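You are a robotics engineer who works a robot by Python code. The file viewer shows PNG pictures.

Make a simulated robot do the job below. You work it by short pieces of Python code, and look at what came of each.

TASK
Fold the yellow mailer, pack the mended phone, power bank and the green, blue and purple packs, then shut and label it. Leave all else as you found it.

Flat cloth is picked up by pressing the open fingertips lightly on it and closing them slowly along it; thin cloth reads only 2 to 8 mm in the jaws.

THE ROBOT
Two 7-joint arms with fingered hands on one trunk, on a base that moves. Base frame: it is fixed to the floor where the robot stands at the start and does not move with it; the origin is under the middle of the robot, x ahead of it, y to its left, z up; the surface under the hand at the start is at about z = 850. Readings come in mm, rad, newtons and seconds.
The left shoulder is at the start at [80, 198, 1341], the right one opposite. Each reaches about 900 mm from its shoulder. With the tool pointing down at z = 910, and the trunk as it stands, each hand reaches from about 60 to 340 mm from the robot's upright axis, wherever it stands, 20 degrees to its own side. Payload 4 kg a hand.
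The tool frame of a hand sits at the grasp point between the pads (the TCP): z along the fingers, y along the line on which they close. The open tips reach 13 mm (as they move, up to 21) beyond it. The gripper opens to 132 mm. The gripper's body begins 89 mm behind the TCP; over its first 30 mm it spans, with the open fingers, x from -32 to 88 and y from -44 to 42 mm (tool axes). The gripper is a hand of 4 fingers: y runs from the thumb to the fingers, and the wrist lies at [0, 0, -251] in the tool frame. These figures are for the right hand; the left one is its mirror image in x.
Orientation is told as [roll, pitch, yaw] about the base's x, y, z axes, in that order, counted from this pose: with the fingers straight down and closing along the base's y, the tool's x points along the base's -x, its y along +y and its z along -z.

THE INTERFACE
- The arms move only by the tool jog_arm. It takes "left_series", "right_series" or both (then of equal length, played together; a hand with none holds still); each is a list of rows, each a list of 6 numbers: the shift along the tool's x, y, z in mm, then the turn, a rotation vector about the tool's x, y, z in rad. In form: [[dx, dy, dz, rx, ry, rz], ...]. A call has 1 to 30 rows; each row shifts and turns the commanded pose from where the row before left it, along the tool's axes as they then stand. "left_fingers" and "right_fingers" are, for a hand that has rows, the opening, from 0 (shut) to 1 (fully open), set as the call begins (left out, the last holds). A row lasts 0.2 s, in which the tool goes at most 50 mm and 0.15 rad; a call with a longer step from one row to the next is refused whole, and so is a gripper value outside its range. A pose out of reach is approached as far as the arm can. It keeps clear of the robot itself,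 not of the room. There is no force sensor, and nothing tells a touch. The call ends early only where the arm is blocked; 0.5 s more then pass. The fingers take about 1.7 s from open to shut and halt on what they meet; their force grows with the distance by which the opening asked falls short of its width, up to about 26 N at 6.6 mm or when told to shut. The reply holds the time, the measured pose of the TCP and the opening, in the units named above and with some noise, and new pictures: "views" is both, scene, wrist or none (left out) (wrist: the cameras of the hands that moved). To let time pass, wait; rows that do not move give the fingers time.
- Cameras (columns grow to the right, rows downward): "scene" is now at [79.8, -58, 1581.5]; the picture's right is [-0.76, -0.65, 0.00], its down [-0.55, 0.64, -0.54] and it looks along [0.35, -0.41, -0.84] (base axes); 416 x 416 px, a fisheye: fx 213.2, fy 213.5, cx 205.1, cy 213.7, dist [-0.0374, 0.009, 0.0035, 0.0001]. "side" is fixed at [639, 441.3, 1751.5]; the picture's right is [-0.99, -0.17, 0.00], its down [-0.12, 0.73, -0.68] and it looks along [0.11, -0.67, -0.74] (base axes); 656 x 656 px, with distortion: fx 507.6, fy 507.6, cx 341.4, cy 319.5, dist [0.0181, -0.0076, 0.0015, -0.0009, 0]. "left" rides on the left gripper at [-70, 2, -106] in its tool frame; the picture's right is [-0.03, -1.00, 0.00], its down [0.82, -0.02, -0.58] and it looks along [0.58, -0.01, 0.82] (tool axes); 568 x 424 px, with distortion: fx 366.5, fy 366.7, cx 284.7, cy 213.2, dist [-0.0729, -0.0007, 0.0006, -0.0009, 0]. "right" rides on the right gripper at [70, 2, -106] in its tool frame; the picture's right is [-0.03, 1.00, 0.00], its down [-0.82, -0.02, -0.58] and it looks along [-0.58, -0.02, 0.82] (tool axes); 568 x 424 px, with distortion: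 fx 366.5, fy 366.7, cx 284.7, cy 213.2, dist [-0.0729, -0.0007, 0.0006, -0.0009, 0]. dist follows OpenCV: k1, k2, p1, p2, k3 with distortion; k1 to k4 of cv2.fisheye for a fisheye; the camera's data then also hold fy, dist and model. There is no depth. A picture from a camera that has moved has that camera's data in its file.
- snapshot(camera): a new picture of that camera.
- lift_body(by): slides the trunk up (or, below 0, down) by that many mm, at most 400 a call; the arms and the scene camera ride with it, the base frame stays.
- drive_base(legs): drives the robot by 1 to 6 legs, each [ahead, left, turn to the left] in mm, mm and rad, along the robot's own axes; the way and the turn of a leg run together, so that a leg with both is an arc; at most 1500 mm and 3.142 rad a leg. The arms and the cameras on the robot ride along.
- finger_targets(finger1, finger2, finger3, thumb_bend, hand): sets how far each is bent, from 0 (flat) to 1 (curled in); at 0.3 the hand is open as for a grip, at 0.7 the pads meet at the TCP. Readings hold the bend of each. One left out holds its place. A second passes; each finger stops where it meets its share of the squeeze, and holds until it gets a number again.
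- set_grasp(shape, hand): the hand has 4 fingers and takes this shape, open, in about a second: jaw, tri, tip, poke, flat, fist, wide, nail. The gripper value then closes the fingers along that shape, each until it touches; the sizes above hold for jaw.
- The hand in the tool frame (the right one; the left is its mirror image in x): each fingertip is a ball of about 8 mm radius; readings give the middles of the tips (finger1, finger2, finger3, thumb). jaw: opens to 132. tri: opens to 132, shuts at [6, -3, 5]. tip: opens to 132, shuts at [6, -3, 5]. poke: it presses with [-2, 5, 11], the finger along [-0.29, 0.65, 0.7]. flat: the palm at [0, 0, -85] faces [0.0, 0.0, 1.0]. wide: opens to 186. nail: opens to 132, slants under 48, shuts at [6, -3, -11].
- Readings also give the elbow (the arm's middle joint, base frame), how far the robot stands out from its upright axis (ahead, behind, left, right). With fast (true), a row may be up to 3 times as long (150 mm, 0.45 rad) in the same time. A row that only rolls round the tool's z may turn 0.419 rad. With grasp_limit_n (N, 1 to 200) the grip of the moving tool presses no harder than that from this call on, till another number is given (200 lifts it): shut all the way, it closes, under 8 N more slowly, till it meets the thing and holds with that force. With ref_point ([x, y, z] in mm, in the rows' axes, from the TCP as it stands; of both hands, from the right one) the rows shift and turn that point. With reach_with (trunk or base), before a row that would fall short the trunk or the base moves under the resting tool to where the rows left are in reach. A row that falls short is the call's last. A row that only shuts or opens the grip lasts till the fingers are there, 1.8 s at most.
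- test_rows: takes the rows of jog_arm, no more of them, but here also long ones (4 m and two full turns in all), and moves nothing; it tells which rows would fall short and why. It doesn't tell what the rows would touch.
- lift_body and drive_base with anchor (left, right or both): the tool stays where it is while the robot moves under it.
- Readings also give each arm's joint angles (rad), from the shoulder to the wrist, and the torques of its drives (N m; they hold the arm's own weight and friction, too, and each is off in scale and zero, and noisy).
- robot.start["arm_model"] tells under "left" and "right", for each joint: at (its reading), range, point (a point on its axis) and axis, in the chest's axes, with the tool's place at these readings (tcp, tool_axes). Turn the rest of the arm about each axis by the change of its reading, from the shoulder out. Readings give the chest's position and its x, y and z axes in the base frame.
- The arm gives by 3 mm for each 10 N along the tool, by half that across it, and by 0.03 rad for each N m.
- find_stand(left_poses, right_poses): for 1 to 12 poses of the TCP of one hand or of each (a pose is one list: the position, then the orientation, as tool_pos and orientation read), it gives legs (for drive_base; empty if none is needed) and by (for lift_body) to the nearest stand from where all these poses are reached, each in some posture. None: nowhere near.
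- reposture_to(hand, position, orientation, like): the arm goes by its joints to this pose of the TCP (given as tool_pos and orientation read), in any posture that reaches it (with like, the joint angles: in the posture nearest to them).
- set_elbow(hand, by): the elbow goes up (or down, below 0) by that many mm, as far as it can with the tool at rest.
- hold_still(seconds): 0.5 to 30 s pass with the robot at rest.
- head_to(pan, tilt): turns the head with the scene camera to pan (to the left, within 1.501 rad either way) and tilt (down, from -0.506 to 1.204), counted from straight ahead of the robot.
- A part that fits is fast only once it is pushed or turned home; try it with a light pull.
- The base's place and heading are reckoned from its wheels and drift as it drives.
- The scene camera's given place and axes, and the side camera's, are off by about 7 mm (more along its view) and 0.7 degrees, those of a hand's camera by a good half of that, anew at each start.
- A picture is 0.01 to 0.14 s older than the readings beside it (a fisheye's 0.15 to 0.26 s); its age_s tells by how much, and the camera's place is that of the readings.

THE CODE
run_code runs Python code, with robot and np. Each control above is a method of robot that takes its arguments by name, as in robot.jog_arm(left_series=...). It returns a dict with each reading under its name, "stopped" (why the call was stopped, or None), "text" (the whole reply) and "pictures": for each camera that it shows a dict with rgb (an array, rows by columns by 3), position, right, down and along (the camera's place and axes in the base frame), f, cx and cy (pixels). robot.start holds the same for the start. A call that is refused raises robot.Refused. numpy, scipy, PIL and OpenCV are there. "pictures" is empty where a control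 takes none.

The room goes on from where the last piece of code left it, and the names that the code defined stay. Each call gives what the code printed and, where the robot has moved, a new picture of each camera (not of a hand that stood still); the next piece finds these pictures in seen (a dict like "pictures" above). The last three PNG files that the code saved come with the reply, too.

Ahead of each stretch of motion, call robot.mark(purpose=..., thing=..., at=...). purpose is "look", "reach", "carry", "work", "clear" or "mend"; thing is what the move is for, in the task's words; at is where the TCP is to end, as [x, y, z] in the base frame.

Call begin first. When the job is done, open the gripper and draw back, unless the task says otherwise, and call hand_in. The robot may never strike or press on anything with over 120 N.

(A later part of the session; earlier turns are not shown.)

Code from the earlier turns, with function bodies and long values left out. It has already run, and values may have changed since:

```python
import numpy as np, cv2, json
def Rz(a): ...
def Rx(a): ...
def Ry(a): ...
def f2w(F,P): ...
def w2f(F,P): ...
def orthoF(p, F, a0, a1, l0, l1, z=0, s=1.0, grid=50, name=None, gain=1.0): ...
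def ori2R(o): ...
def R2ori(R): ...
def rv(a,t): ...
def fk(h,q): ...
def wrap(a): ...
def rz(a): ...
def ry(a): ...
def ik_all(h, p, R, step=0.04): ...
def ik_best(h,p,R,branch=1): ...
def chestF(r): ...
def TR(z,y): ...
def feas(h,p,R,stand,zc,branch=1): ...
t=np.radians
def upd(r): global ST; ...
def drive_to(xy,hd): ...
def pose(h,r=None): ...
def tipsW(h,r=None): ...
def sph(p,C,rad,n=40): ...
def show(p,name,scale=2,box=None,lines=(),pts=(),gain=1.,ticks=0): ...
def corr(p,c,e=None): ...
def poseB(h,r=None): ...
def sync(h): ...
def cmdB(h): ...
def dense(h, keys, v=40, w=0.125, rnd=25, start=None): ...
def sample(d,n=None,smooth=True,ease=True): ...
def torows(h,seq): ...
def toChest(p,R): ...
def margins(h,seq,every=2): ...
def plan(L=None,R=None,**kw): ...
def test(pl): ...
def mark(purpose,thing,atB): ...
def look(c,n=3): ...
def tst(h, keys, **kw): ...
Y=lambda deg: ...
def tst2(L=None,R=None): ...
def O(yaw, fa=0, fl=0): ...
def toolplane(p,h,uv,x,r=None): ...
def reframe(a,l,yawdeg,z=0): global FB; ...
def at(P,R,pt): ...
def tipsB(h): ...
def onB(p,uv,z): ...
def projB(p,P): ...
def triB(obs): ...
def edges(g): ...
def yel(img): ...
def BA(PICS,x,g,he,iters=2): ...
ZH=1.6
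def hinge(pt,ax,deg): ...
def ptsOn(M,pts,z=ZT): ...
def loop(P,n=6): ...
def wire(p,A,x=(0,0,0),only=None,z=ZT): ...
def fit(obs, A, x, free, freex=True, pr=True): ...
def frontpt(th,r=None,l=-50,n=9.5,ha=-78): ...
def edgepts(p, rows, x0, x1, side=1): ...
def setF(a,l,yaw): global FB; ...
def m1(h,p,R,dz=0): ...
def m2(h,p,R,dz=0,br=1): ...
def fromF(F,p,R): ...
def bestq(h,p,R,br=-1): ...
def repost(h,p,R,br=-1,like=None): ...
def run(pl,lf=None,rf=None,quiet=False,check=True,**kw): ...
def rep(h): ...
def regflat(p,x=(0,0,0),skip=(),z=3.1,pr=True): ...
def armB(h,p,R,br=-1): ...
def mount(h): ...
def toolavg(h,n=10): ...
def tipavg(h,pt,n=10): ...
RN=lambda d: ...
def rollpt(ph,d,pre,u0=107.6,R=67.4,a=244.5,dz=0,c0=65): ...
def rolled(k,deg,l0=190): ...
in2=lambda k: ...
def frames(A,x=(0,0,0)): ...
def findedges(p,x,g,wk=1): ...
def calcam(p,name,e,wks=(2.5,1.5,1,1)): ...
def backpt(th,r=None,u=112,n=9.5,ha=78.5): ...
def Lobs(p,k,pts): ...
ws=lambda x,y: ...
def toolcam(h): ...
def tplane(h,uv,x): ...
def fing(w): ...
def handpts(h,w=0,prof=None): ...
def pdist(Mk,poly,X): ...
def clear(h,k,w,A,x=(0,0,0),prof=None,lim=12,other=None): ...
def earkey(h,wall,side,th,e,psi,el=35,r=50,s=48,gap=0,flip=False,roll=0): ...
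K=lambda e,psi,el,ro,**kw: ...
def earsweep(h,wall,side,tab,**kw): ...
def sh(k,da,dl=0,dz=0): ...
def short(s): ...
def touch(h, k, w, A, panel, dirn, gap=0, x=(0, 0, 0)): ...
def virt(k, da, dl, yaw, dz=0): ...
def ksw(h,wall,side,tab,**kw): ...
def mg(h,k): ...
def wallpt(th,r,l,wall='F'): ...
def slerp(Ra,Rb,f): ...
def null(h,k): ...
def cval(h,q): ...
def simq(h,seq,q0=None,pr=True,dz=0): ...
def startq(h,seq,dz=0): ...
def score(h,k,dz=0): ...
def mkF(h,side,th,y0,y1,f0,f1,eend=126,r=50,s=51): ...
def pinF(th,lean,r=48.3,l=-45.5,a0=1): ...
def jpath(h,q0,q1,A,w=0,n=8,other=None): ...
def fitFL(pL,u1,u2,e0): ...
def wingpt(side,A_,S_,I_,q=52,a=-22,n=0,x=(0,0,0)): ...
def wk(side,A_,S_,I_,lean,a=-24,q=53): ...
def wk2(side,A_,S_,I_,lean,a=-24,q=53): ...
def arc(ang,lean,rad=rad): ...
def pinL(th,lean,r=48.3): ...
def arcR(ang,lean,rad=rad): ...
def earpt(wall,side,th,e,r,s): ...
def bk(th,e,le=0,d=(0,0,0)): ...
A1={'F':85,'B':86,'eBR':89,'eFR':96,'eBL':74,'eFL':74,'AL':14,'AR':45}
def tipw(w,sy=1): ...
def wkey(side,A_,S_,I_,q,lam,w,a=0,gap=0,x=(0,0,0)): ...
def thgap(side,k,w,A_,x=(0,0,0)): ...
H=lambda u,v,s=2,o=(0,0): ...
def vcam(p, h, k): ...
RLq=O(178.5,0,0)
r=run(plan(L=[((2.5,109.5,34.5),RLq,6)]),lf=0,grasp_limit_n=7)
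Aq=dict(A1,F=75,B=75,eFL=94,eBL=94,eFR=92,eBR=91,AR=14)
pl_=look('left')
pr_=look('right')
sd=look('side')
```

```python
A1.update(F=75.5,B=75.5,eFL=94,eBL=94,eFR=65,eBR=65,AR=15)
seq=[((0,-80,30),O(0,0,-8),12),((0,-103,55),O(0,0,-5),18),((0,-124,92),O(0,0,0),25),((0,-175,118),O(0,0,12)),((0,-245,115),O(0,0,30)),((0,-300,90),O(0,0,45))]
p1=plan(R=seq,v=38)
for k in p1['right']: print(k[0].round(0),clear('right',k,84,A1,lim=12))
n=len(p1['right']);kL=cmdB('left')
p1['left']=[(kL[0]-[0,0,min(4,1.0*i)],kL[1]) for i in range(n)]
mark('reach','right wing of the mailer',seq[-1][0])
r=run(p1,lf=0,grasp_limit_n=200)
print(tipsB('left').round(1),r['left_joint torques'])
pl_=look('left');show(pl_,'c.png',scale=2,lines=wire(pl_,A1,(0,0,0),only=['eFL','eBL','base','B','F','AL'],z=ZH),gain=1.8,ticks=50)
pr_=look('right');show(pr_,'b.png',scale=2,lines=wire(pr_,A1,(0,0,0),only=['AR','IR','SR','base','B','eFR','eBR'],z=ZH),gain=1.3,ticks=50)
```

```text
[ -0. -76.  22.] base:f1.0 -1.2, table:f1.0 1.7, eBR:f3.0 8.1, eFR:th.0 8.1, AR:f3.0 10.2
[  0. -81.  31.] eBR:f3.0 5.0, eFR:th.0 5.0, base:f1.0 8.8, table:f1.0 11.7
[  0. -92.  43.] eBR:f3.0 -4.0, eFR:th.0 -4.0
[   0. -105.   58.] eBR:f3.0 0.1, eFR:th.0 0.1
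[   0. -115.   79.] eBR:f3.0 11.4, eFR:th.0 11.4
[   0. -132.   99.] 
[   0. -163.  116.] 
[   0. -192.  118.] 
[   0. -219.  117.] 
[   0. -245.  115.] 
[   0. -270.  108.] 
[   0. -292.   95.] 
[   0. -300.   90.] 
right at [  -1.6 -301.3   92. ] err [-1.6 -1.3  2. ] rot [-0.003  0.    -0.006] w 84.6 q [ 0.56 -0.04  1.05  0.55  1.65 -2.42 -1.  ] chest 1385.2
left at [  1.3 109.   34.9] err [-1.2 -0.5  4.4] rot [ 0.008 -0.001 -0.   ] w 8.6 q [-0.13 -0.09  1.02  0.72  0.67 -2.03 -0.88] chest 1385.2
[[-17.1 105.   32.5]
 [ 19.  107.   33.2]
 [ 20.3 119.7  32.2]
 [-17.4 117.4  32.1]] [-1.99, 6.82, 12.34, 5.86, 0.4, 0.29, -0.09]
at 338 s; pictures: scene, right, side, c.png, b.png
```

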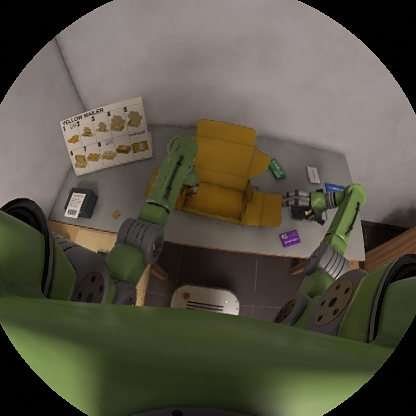

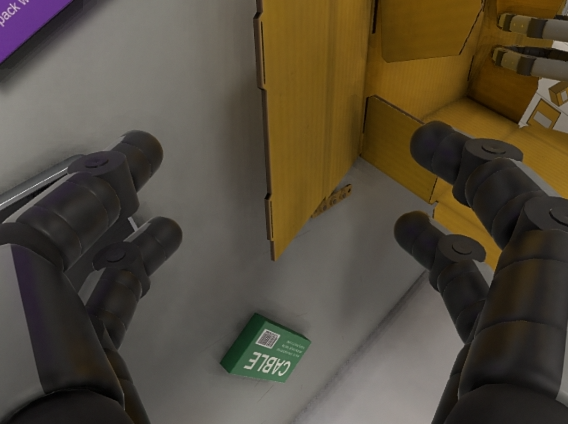

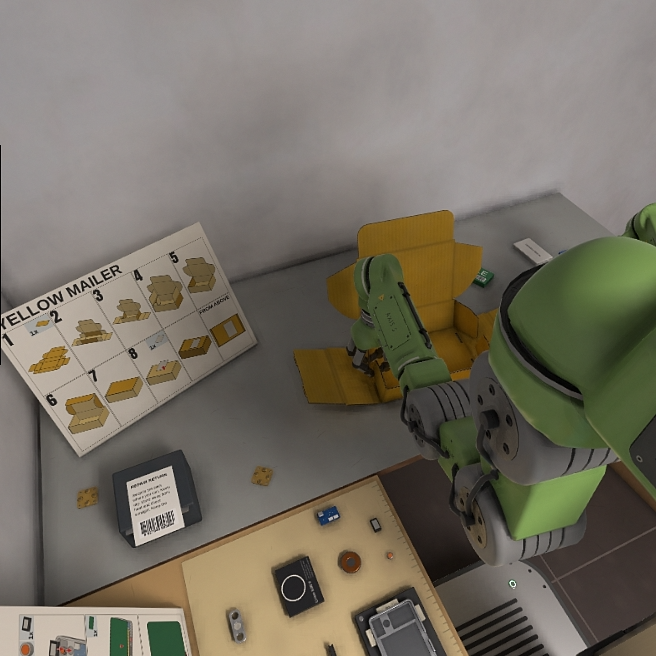

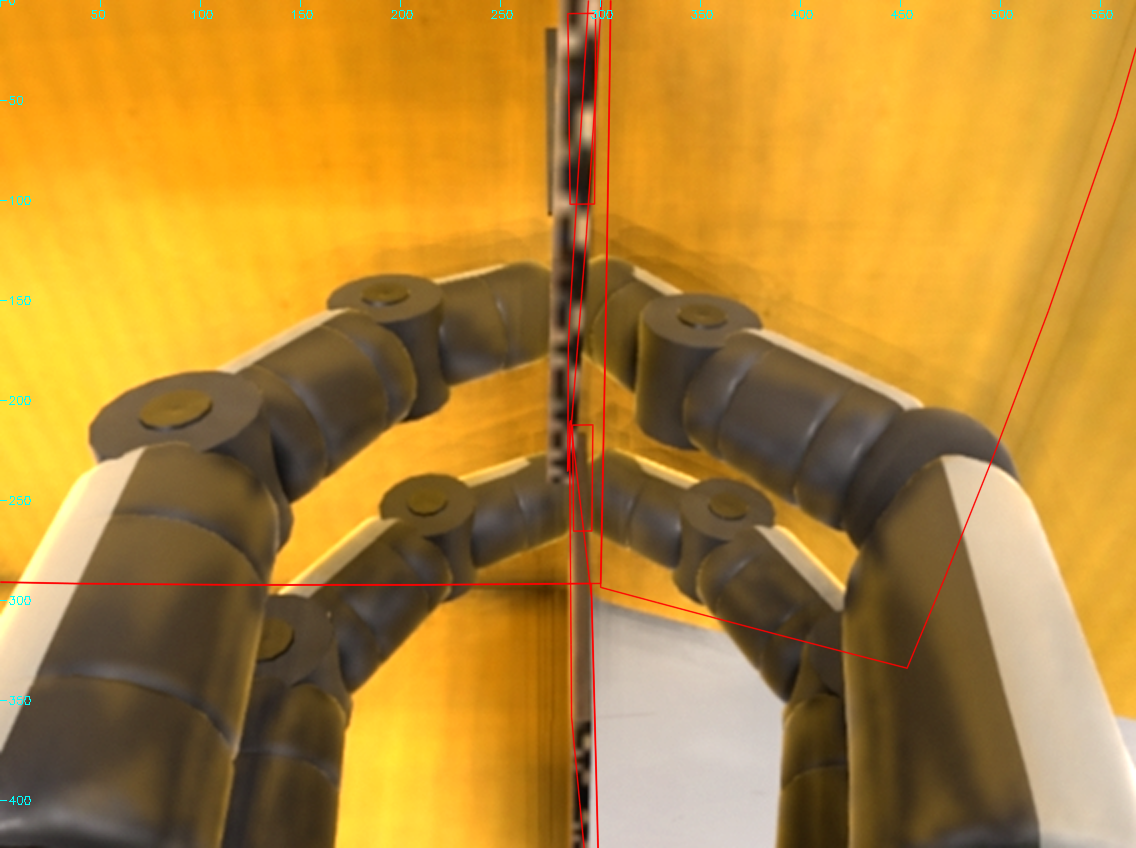

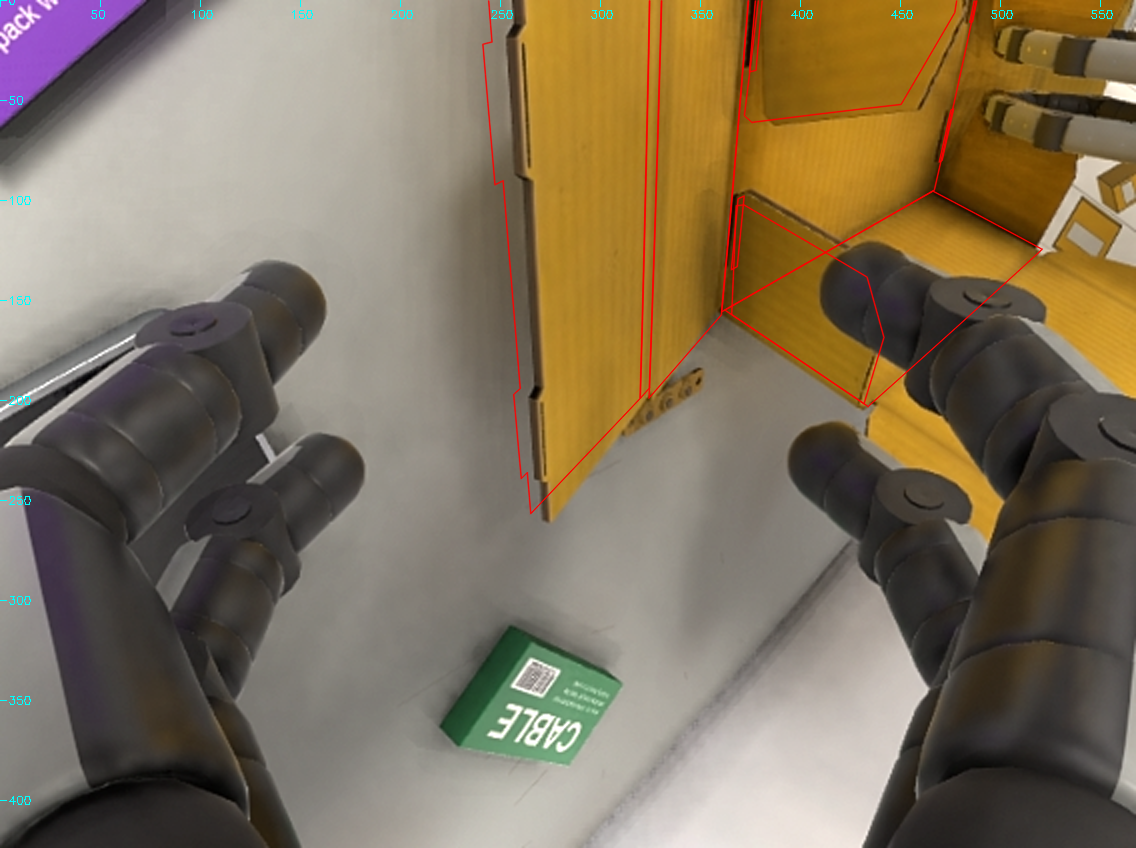

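```python
obs=[(pr_,'IR',(70.6,-279.4),H(546,520)),(pr_,'base',(76.5,-119.5),H(724,312)),(pr_,'IR',(-27,-282.5),H(520,176)),(pr_,'IR',(-55,-282.5),H(511,36)),(pr_,'IR',(27,-282.5),H(534,396)),(pr_,'B',(153,-117),H(865,406)),
(pr_,'eBR',(84,-189.7),H(749,192)),(pr_,'eFR',(-84,-189.7),H(777,125)),(pr_,'eFR',(-136.5,-189.7),H(920,110)),(pr_,'base',(76.5,117),H(934,191))]
Ar,xr=fit(obs,A1,(0,0,0),['AR','eFR','eBR','F','B'])
for uv in ((0,414),(150,318),(262,437),(272,460)): print(onB(pr_,H(*uv),7).round(0))
for uv in ((0,126),(135,5)): print('purple',onB(pr_,H(*uv),15).round(0))
for uv in ((512,627),(622,684),(570,765),(458,745)): print('green',onB(pr_,H(*uv),22).round(0))
```

```text
x [-0.7 -1.6 -0.3] {'AR': 17.3, 'eFR': 77.1, 'eBR': 67.8, 'F': 75.6, 'B': 75.2} res [ 0.8 -0.6 -1.3 -0.4 -0.2  1.7 -0.3 -1.6 -0.1  0.3  1.  -1.2  0.9  1.
 -0.8  0.6  0.8  0.1 -0.4  0.4]
[[  -1. -377.    7.]]
[[  -9. -344.    7.]]
[[  31. -329.    7.]]
[[  38. -329.    7.]]
purple [[ -52. -357.   15.]]
purple [[ -67. -330.   15.]]
green [[ 143. -270.   22.]]
green [[ 244. -207.   22.]]
green [[ 273. -245.   22.]]
green [[ 185. -303.   22.]]
at 338 s; pictures: none, as the robot has not moved
```

```python
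from scipy.optimize import minimize
A1.update(AR=17.3,eFR=77,eBR=68);XB=np.array([-0.7,-1.6,0])
def chain(v):
    a,s,i=np.radians(v);P=[np.array([119.5,ZH])]
    for L_,an in ((77.5,a),(8,a+s),(74.4,a+s+i)): P.append(P[-1]+L_*np.array([np.cos(an),np.sin(an)]))
    return np.array(P)
def circ(u,z,lam,w):
    y=np.array([-np.cos(t(lam)),np.sin(t(lam))]);zz=np.array([-np.sin(t(lam)),-np.cos(t(lam))]);g=np.vstack([fing(w),[30,-92]]);rr=[8,9.5,11,12];C=[]
    for sy in (1,-1):
        for i in range(3):
            for f in np.arange(0,1,.125):
                q=g[i]*(1-f)+g[i+1]*f;C.append([*(np.array([u,z])+sy*q[0]*y+q[1]*zz),rr[i]*(1-f)+rr[i+1]*f])
    return np.array(C)
def segd(P,C):
    D=[]
    for a,b in zip(P[:-1],P[1:]):
        d=b-a;s=np.clip((C[:,:2]-a)@d/(d@d),0,1);D.append(np.linalg.norm(C[:,:2]-a-s[:,None]*d,axis=1)-C[:,2]-1.35)
    return np.array(D)
def Ecr(x,h=0.455): return 0.5*x*x if x<9 else 40.5+9*(x-9)+0.5*h*(x-9)**2
def sim2(keys,hA,ear,A0=17.3,v0=None,n=8):
    v=np.array(v0 if v0 is not None else [A0,0,0.]);out=[]
    for k0,k1 in zip(keys[:-1],keys[1:]):
        for f in np.arange(1,n+1)/n:
            C=circ(*(np.array(k0)*(1-f)+np.array(k1)*f))
            E=lambda v:Ecr(v[0]-A0,hA)+ear*np.logaddexp(0,(v[0]-35)/3)*3+Ecr(v[1])+Ecr(v[2])+200*np.sum(np.minimum(segd(chain(v),C).min(0),0)**2)+200*max(0,v[0]-90.5)**2
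            v=minimize(E,v+[1,1,1],method='Nelder-Mead',options=dict(xatol=.05,fatol=.05,initial_simplex=v+2+np.vstack([np.zeros(3),np.eye(3)*2]))).x
        P=chain(v);d=(P[3]-P[2])/74.4;D=segd(P,C)
        out.append('A%.0f b%.0f q%.0f th%.0f'%(v[0],v[1]+v[2],(C[0,:2]-P[2])@d,D[:,24:].min()))
    return out
def fromtip(u,z,lam,w):
    g=fing(w)[0];return (u+g[0]*np.cos(t(lam))+g[1]*np.sin(t(lam)),z-g[0]*np.sin(t(lam))+g[1]*np.cos(t(lam)),lam,w)
TP=[(285,40,58,0),(275,46,58,0),(262,68,58,0),(240,90,58,20),(210,106,58,62),(180,113,58,62),(150,114,58,62),(125,112,56,62),(100,110,50,62),(80,104,42,62),(66,94,35,62)]
keys=[fromtip(*k) for k in TP]
for k,o in zip(TP[1:],zip(sim2(keys,1,14),sim2(keys,.7,8),sim2(keys,.455,4))): print(k,o)
```

```text
(275, 46, 58, 0) ('A20 b3 q75 th21', 'A20 b3 q75 th21', 'A20 b3 q75 th21')
(262, 68, 58, 0) ('A26 b10 q70 th22', 'A26 b10 q70 th22', 'A26 b10 q70 th22')
(240, 90, 58, 20) ('A32 b21 q63 th37', 'A33 b18 q63 th38', 'A35 b15 q63 th38')
(210, 106, 58, 62) ('A37 b38 q56 th58', 'A41 b29 q54 th62', 'A45 b19 q52 th67')
(180, 113, 58, 62) ('A39 b64 q55 th32', 'A49 b43 q45 th44', 'A57 b23 q41 th55')
(150, 114, 58, 62) ('A36 b91 q67 th-0', 'A44 b82 q56 th9', 'A72 b25 q30 th45')
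(125, 112, 56, 62) ('A50 b94 q60 th-0', 'A50 b93 q60 th-0', 'A85 b26 q24 th36')
(100, 110, 50, 62) ('A66 b91 q55 th-0', 'A66 b91 q55 th-0', 'A91 b50 q27 th22')
(80, 104, 42, 62) ('A79 b89 q53 th-0', 'A79 b89 q53 th-0', 'A79 b89 q53 th-0')
(66, 94, 35, 62) ('A88 b92 q51 th-0', 'A88 b92 q51 th-0', 'A88 b92 q51 th-0')
at 338 s; pictures: none, as the robot has not moved
```

```python
def kR(u,z,lam,w,a=0):
    U,Z,_,_=fromtip(u,z,lam,w);return (np.array([a+XB[0],-U+XB[1],Z]),O(0,0,lam))
seq=[kR(296,52,56,0)+(9,),kR(289,39,58,0)+(8,),kR(278,41,58,0)+(6,),kR(273,48,58,0)+(7,),kR(261,68,58,0)+(10,),kR(245,86,58,0)+(12,)]
p1=plan(R=seq,v=38)
for k in p1['right']: print(k[0].round(0),clear('right',k,0,A1,XB,lim=14))
simq('right',p1['right']);
```

```text
[  -0. -301.   87.] 
[  -0. -304.   78.] 
[  -0. -305.   69.] 
[  -1. -306.   61.] 
[  -1. -306.   53.] 
[  -1. -306.   45.] IR:f1.0 13.9
[  -1. -302.   37.] IR:f1.0.25 11.8
[  -1. -297.   35.] IR:f1.0.25 7.9, table:f3.1 12.9
[  -1. -291.   36.] IR:f1.0.25 1.6, table:f3.1 13.9
[  -1. -286.   39.] IR:f1.0.25 -3.2
[  -1. -282.   46.] IR:f1.0 -8.0
[  -1. -277.   54.] IR:f3.0 -3.3
[  -1. -272.   63.] IR:f3.0 -5.0
[  -1. -265.   71.] IR:f3.0.5 1.6
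[  -1. -258.   79.] IR:f3.0.75 7.8
[  -1. -255.   82.] IR:f3.1 10.0
right margin 0.45 0.46 0.44 0.40 0.37 0.36 0.36 0.36 0.37 0.38 0.38 0.38 0.41 0.40 0.41 0.42 
   body 196 203 211 219 228 236 241 241 237 233 228 222 216 209 203 201 
   end [ 0.54  0.03  0.93  0.45  1.8  -2.36 -1.08]
at 338 s; pictures: none, as the robot has not moved
```

```python
n=len(p1['right']);kL=cmdB('left')
p1['left']=[(kL[0]-[0,0,min(2,0.5*i)],kL[1]) for i in range(n)]
mark('work','right wing of the mailer',seq[-1][0])
r=run(p1,rf=0)
print(tipsB('right').round(1))
Aq=dict(A1,AR=32,SR=9,IR=8)
pr_=look('right');show(pr_,'b.png',scale=2,lines=wire(pr_,Aq,XB,only=['AR','IR','SR','base','B','eFR','eBR'],z=ZH),gain=1.3,ticks=50)
```

```text
right at [  -2.5 -259.4   83.3] err [-1.8 -4.3  1.4] rot [-0.003 -0.006 -0.003] w 0.0 q [ 0.55  0.02  0.92  0.49  1.82 -2.38 -1.06] chest 1384.7
left at [  2.  111.7  31.1] err [-0.5  2.2  2.6] rot [ 0.011  0.003 -0.003] w 8.5 q [-0.12 -0.09  1.01  0.73  0.67 -2.03 -0.88] chest 1384.7
[[ -20.9 -254.2   83.9]
 [  15.5 -254.7   83.7]
 [  15.4 -256.8   75.6]
 [ -21.3 -257.8   75.9]]
at 342 s; pictures: scene, right, left, side, b.png
```

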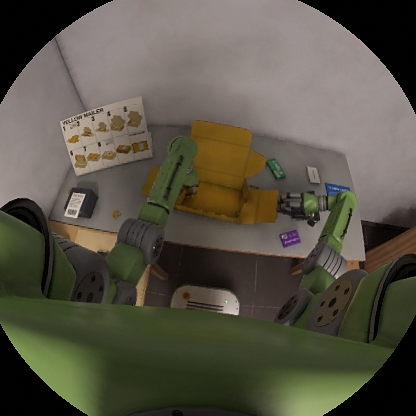

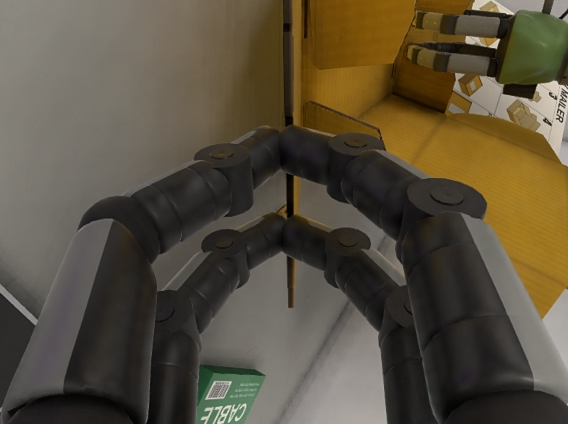

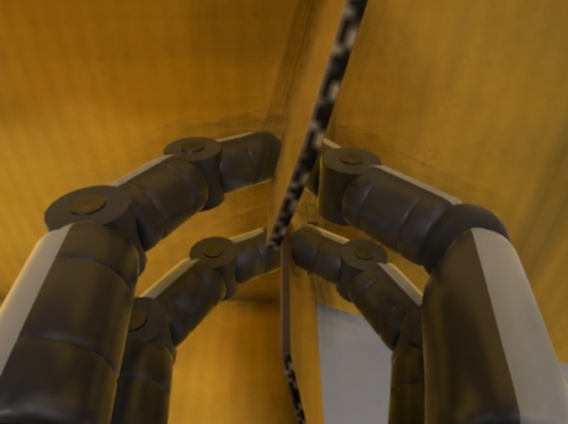

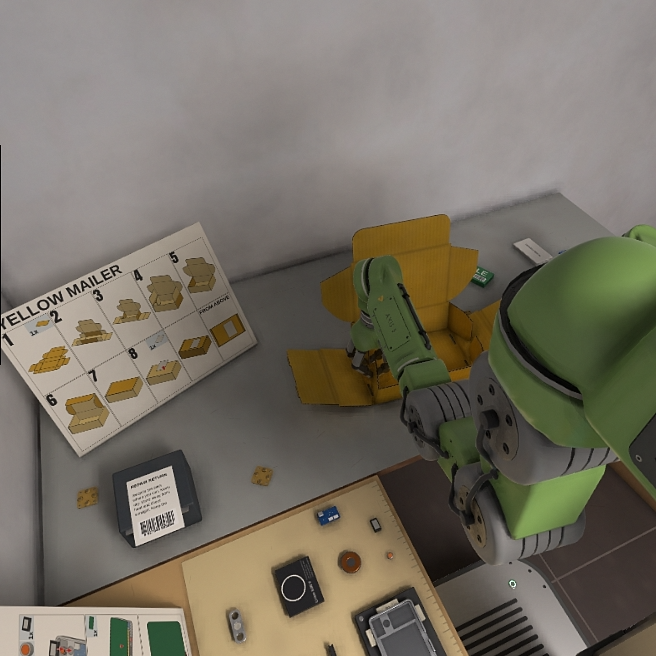

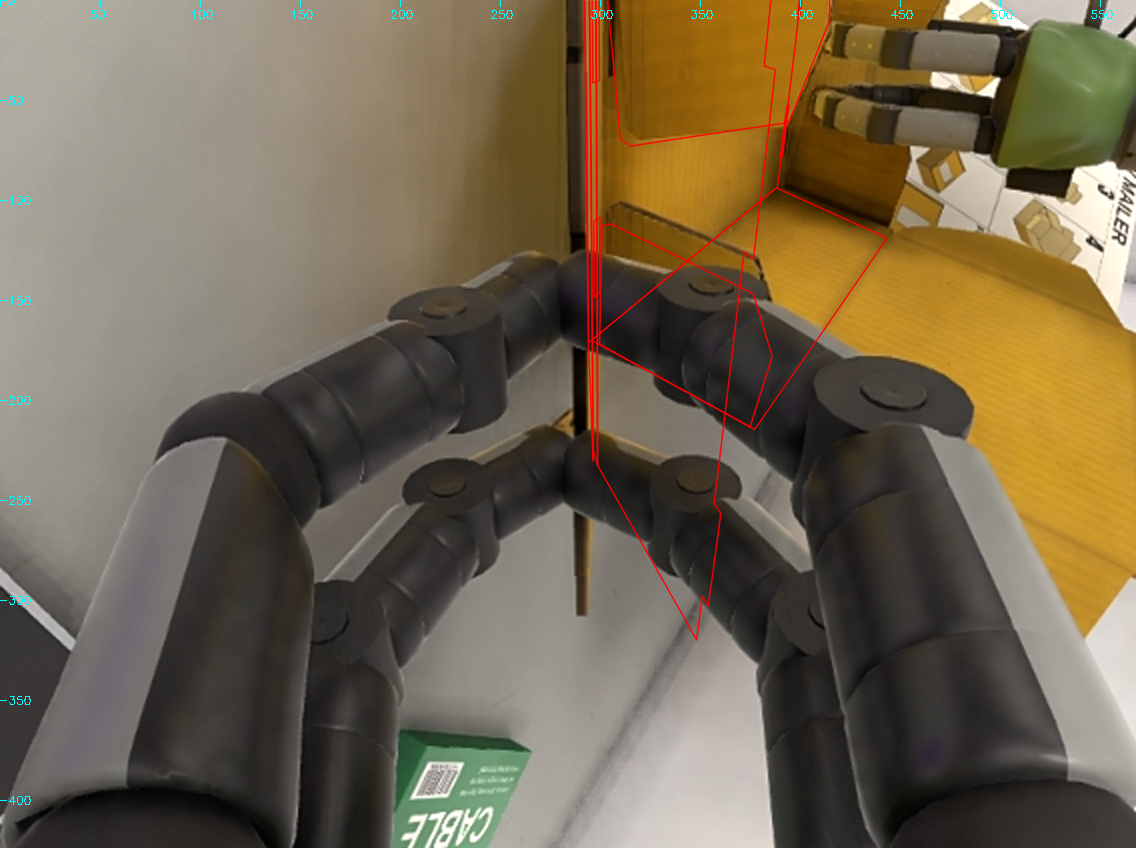

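```python
seq=[kR(262,95,58,0)+(9,),kR(282,85,58,0)+(14,),kR(296,55,58,0)+(18,),kR(293,39,58,0)+(10,)]
p1=plan(R=seq,v=38)
mark('mend','right wing of the mailer',seq[-1][0])
r=run(p1);rep('left')
print(tipsB('right').round(1))
pr_=look('right');show(pr_,'b.png',scale=2,lines=wire(pr_,A1,XB,only=['AR','IR','SR','base','B','eFR','eBR'],z=ZH),gain=1.3,ticks=50)
pl_=look('left');show(pl_,'c.png',scale=2,lines=wire(pl_,A1,XB,only=['eFL','eBL','base','B','F','AL'],z=ZH),gain=1.8,ticks=50)
sd=look('side');show(sd,'a.png',scale=4,box=(280,200,540,410),lines=wire(sd,A1,XB,z=ZH),gain=1.5)
```

```text
right at [  -2.8 -304.7   36.1] err [-2.1 -1.6  1.2] rot [-0.001 -0.003 -0.002] w 0.0 q [ 0.64  0.27  0.59  0.41  1.71 -2.34 -1.27] chest 1385.3
left at [  1.5 109.3  30.9] err [-1.  -0.2  2.4] rot [ 0.005 -0.002 -0.001] w 8.5 q [-0.13 -0.09  1.01  0.73  0.67 -2.03 -0.88] chest 1385.3
[[ -21.2 -299.5   36.7]
 [  15.2 -299.9   36.5]
 [  15.1 -302.1   28.3]
 [ -21.6 -303.1   28.8]]
at 344 s; pictures: scene, right, side, b.png, c.png, a.png
```

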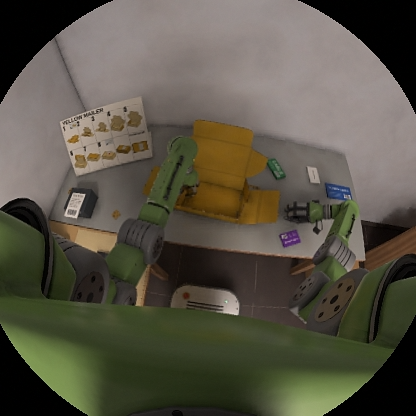

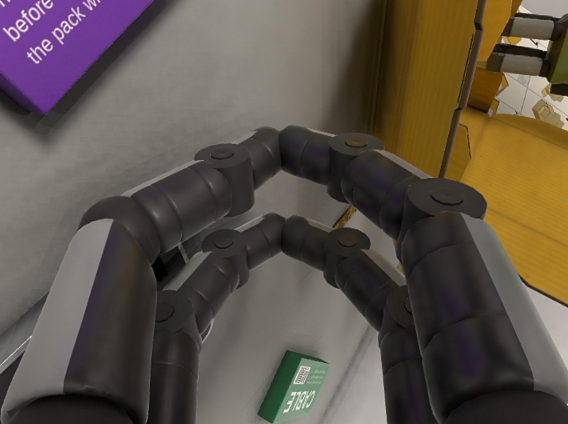

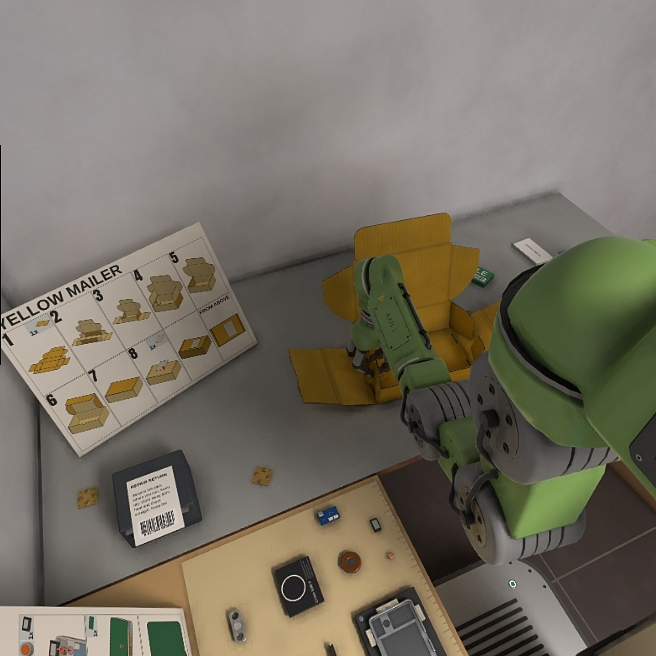

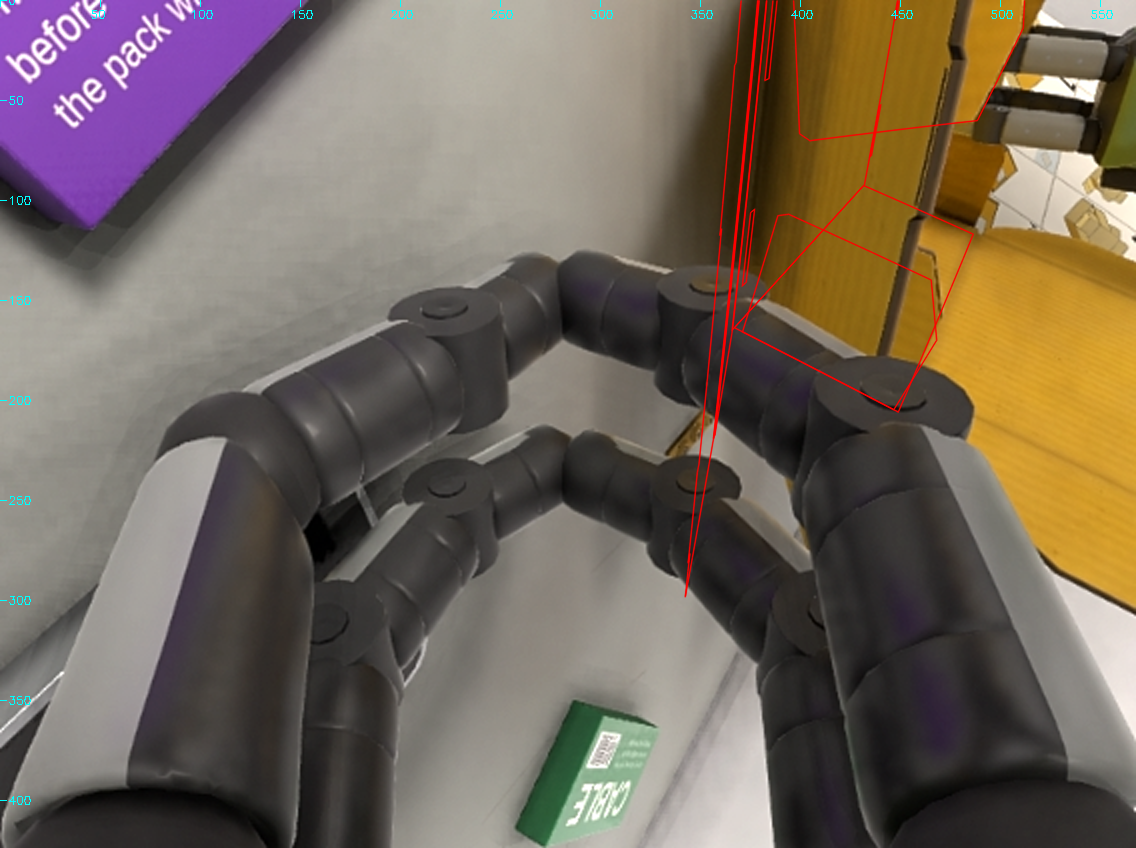

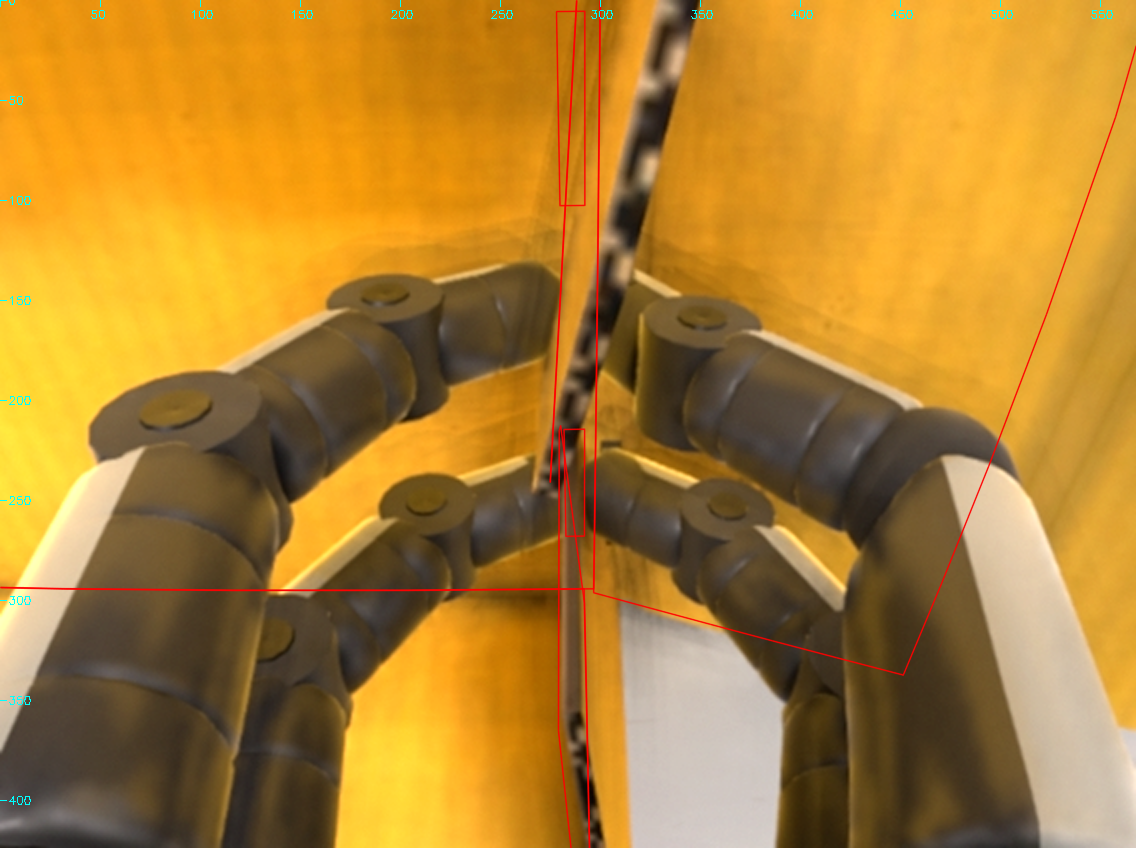

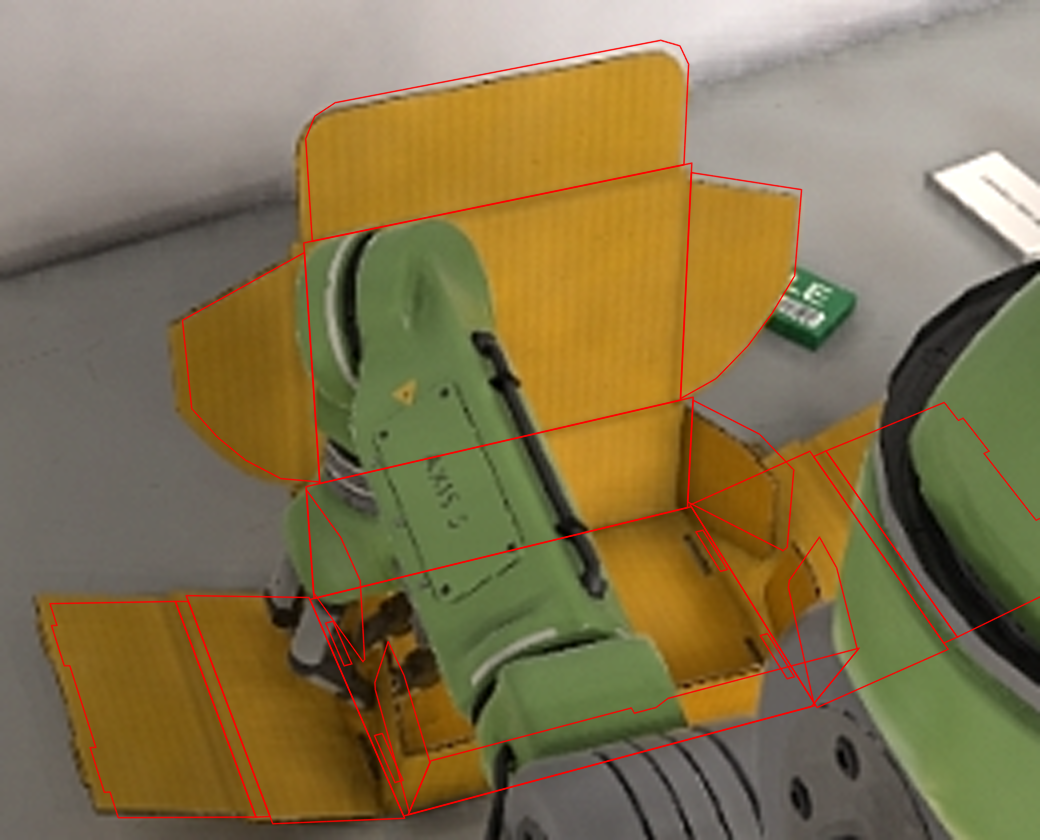

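```python
HS=lambda u,v:H(u,v,4,(280,200))
obs=[(pr_,'IR',(27,-279.4),H(918,222)),(pr_,'IR',(-27,-279.4),H(957,58)),(pr_,'IR',((-27,-279.4),(27,-279.4)),H(888,345)),(pr_,'eBR',(136.5,-189.7),H(932,252)),
(sd,'IL',(70.6,279.4),HS(36,596)),(sd,'IL',(-70.6,279.4),HS(99,808)),(sd,'AL',(-78,197),HS(249,820)),(sd,'dL',(271,176.4),HS(170,325)),(sd,'dR',(271,-176.4),HS(798,198)),(sd,'B',(153,-117),HS(686,406)),(sd,'F',(-153.3,117),HS(406,753)),
(sd,'base',(40.5,-114.7),HS(697,554)),(sd,'base',(76.5,-117),HS(688,508)),(sd,'AR',(78,-197),HS(797,441)),(sd,'eBR',(136.5,-189.7),HS(775,487)),(sd,'eFR',(-136.5,-189.7),HS(795,545)),
(pl_,'base',(76.5,119.5),H(622,602)),(pl_,'eFL',(-136.5,189.7),H(547,488)),(pl_,'eBL',(136.5,189.7),H(575,713))]
Ar,xr=fit(obs,dict(A1,AR=30),(0,6,0),['AR','AL','eFR','eBR','eFL','eBL','F','B'])
show(pr_,'b.png',scale=2,lines=wire(pr_,Ar,xr,only=['AR','IR','SR','base','B','eFR','eBR'],z=ZH),gain=1.3,ticks=50)
show(sd,'a.png',scale=4,box=(280,200,540,410),lines=wire(sd,Ar,xr,z=ZH),gain=1.5)
```

```text
x [-9.  18.  -5.7] {'AR': 28.4, 'AL': 22.2, 'eFR': 73.3, 'eBR': 45.7, 'eFL': 109.7, 'eBL': 104.6, 'F': 85.9, 'B': 77.3} res [ -8.2  38.8   6.9 -22.1   0.8  -4.9  -4.   -3.   -4.7  -9.5  -3.6  -7.8
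  -1.2  -0.5  -1.7   4.8   7.5   2.    5.6 -10.2  -3.1   1.1   6.9  -1.2
   6.7   2.6   7.9   9.5   0.7  -0.4   6.5   7.2  -0.9   1.5  -3.8   0.2
   3.9]
at 344 s; pictures: b.png, a.png
```

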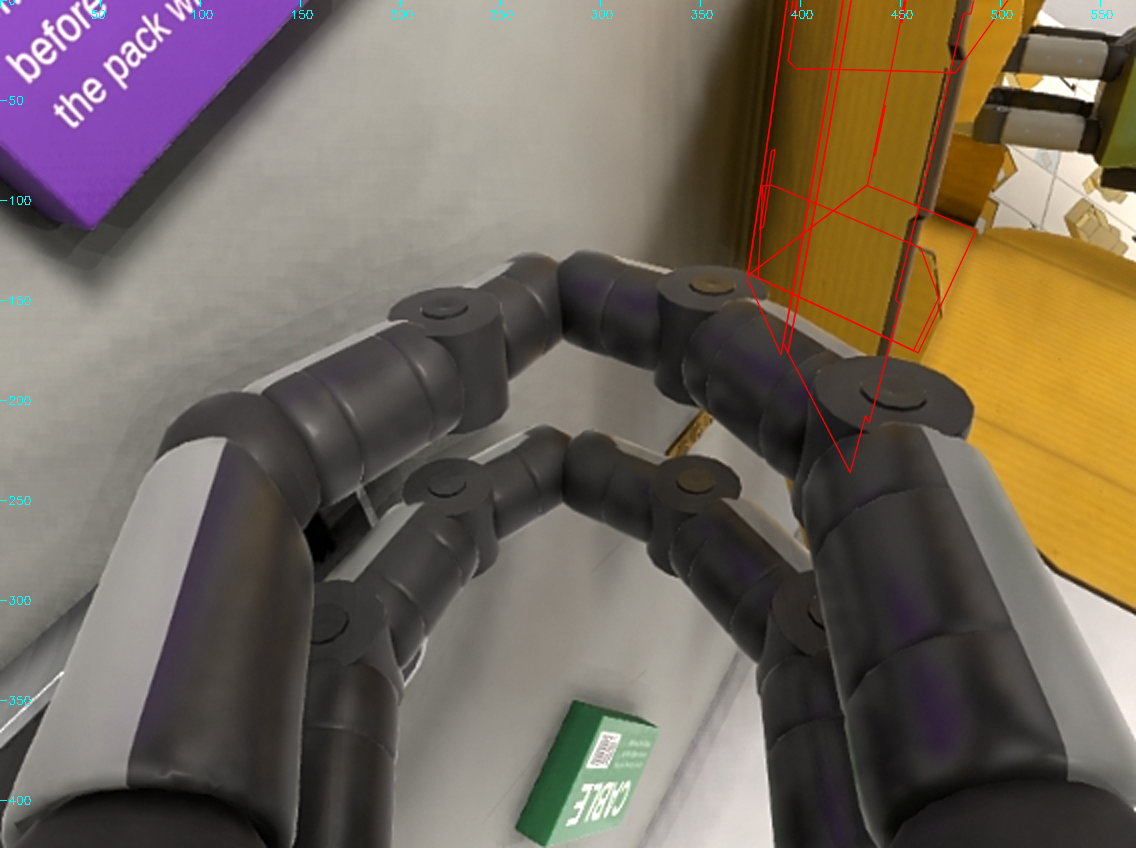

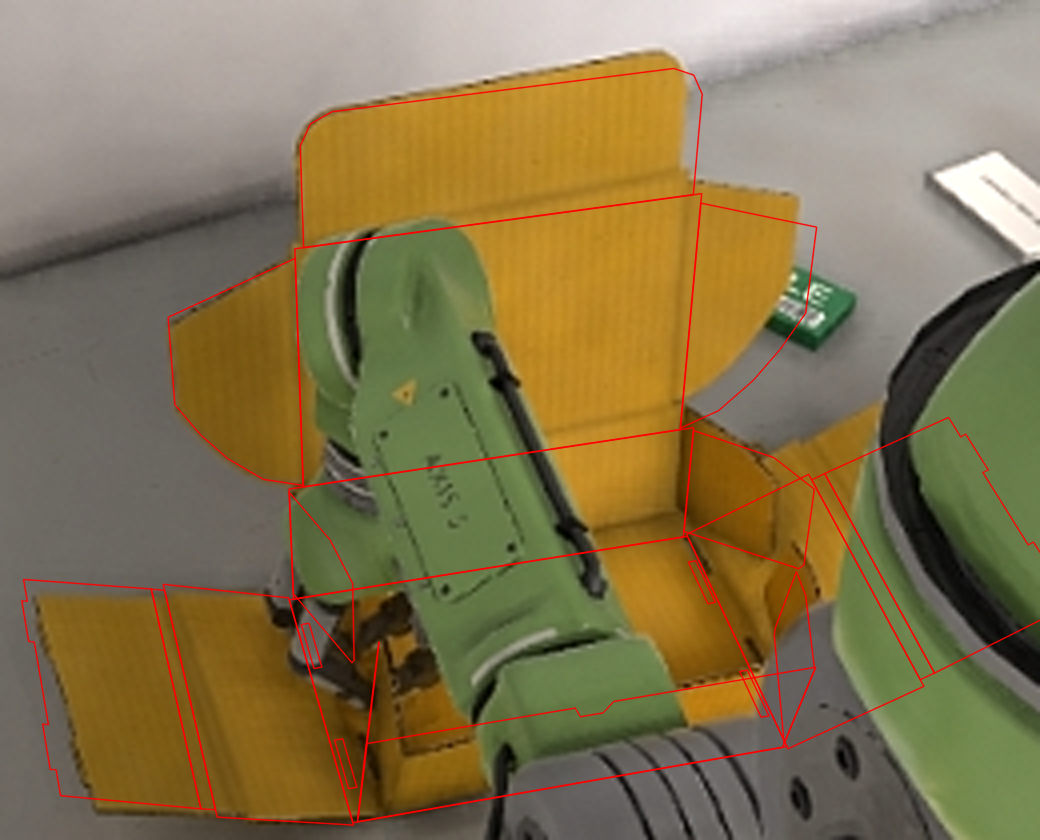

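```python
obs[0]=(pr_,'IR',(-27,-279.4),H(914,222));obs[1]=(pr_,'IR',(-55,-279.4),H(953,46))
Ar,xr=fit(obs,dict(A1,AR=30),(0,6,0),['AR','AL','eFR','eBR','eFL','eBL','F','B'])
show(pr_,'b.png',scale=2,lines=wire(pr_,Ar,xr,only=['AR','IR','SR','base','B','eFR','eBR'],z=ZH),gain=1.3,ticks=50)
show(sd,'a.png',scale=4,box=(280,200,540,410),lines=wire(sd,Ar,xr,z=ZH),gain=1.5)
```

```text
x [ 1.1  6.6 -0.7] {'AR': 28.4, 'AL': 21.5, 'eFR': 81.3, 'eBR': 70.4, 'eFL': 99.9, 'eBL': 97.4, 'F': 74.0, 'B': 78.2} res [ 1.  -3.5 -0.   2.7 -1.4  1.   0.1 -0.1 -0.1 -0.1  0.5  1.2 -0.3  0.6
  0.5  0.5  0.5 -0.2 -0.7  1.1  2.   0.5 -0.3 -3.  -0.  -0.7 -0.6  0.5
 -1.  -0.1 -0.8 -0.6 -0.7 -0.1  0.6 -0.  -0.1]
at 344 s; pictures: b.png, a.png
```

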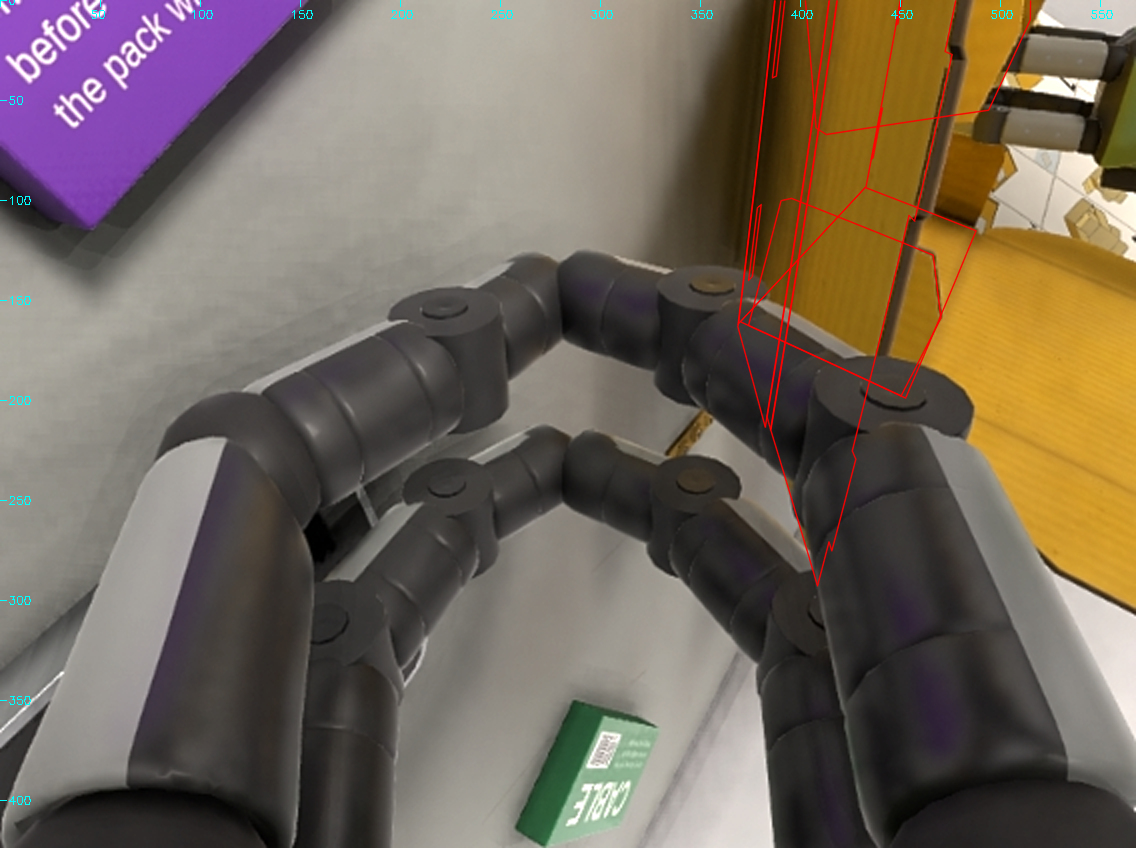

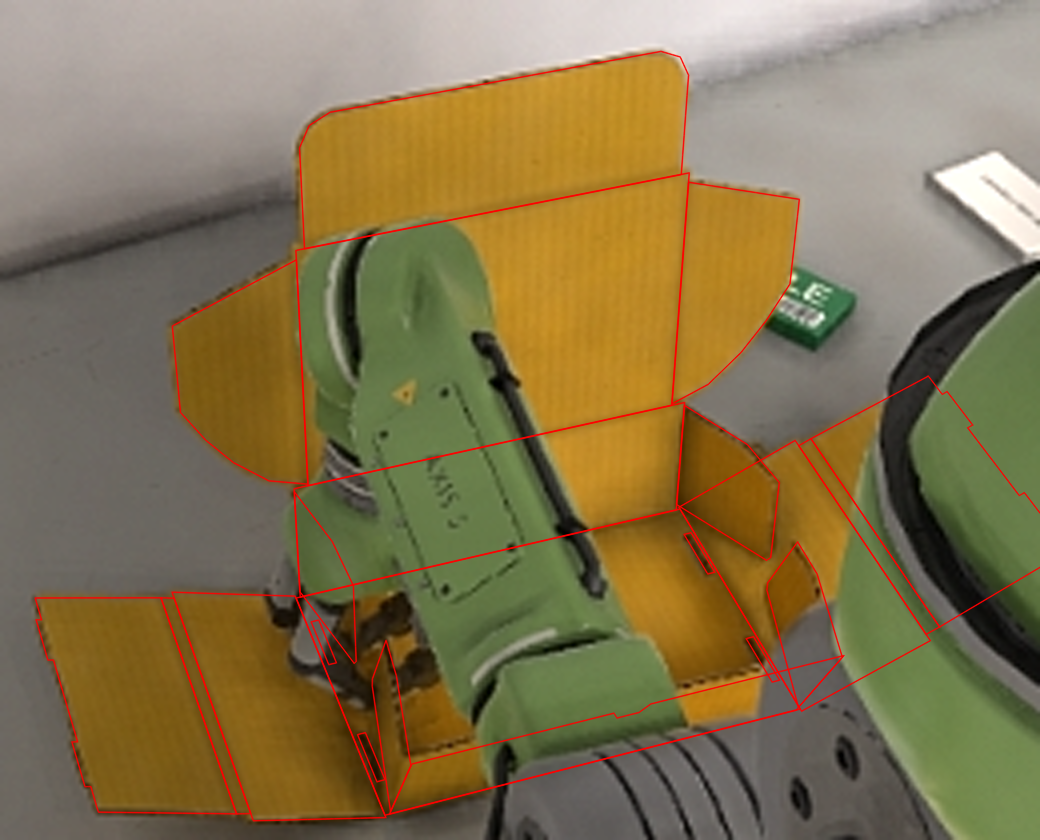

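```python
A1.update(Ar);XB=np.array([1.,6.0,0])
def edgekey(psi,rho,lam,w,up=14,gap=0):
    # wing edge at (psi,rho) lies on the back of the upper distal link, 'up' mm from the tip
    g=fing(w);d=(g[1]-g[0])/np.linalg.norm(g[1]-g[0]);n=np.array([-d[1],d[0]]);c=g[0]+up*d+(9.6+gap)*n
    E=np.array([XB[0]+1.5,XB[1]-119.5-rho*np.cos(t(psi))+1.5,ZH+rho*np.sin(t(psi))-1.2])
    return at(E,O(0,0,lam),(0,c[0],c[1]))
k0=edgekey(28.4,160,58,30,gap=12);k1=edgekey(28.4,160,58,30,gap=0)
print(k0[0],k1[0])
seq=[k1+(7,)]+[edgekey(ps_,rh,58,30)+(v_,) for ps_,rh,v_ in ((33,158.5,9),(40,157,12),(47,155.5,13),(54,153.5,13))]
kL=cmdB('left')
pA_=plan(R=[(k0[0]+[0,0,7],k0[1],14)],L=[(kL[0]+[0.5,6,-2.5],kL[1],4)])
mark('work','right wing of the mailer',seq[-1][0])
run(pA_)
p1=plan(R=seq)
for k in p1['right']: print(k[0].round(0),clear('right',k,30,A1,XB,lim=14))
r=run(p1,rf=30/132);rep('left')
print(tipsB('right').round(1))
Aq=dict(A1,AR=48,SR=7,IR=6)
pr_=look('right');show(pr_,'b.png',scale=2,lines=wire(pr_,Aq,XB,only=['AR','IR','SR','base','B','eFR','eBR'],z=ZH),gain=1.3,ticks=50)
sd=look('side');show(sd,'a.png',scale=4,box=(280,200,540,410),lines=wire(sd,Aq,XB,z=ZH),gain=1.5)
```

```text
[   2.5        -280.78159104   36.67087885] [   2.5        -270.41466398   42.71462133]
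left at [  2.3 115.   31.4] err [-0.7 -0.5  5.4] rot [ 0.008 -0.003  0.001] w 8.8 q [-0.11 -0.08  1.    0.73  0.67 -2.02 -0.9 ] chest 1385.4
right at [   1.4 -282.4   43.6] err [-1.1 -1.6 -0.1] rot [-0.001 -0.003 -0.002] w 0.0 q [ 0.59  0.2   0.67  0.45  1.73 -2.32 -1.22] chest 1385.4
[   3. -278.   43.] IR:f1.0.5 5.6, table:f3.0 13.0
[   3. -272.   43.] IR:f1.0.75 0.5, table:f3.0 12.6
[   2. -266.   47.] IR:f1.0.5 -5.9
[   2. -260.   56.] IR:f1.0 -8.0
[   2. -253.   65.] IR:f1.0 2.8
[   2. -244.   74.] IR:f3.0 12.2
[   2. -233.   82.] IR:f3.0 0.1
[   2. -224.   89.] IR:f3.0.25 -8.3
[   2. -220.   91.] IR:f3.0.5 -8.8
right at [ 2.000e-01 -2.216e+02  9.190e+01] err [-2.3 -1.7  1.1] rot [-0.005 -0.005 -0.002] w 29.5 q [ 0.47 -0.06  0.96  0.57  1.8  -2.32 -1.01] chest 1385.4
left at [  2.6 115.2  31.6] err [-0.4 -0.3  5.6] rot [ 0.008 -0.003  0.001] w 8.8 q [-0.11 -0.08  1.    0.73  0.67 -2.02 -0.9 ] chest 1385.4
[[ -18.  -203.7  107.7]
 [  18.4 -205.4  109.1]
 [  18.1 -228.9   69.9]
 [ -17.8 -229.3   69.8]]
at 348 s; pictures: scene, right, left, side, b.png, a.png
```

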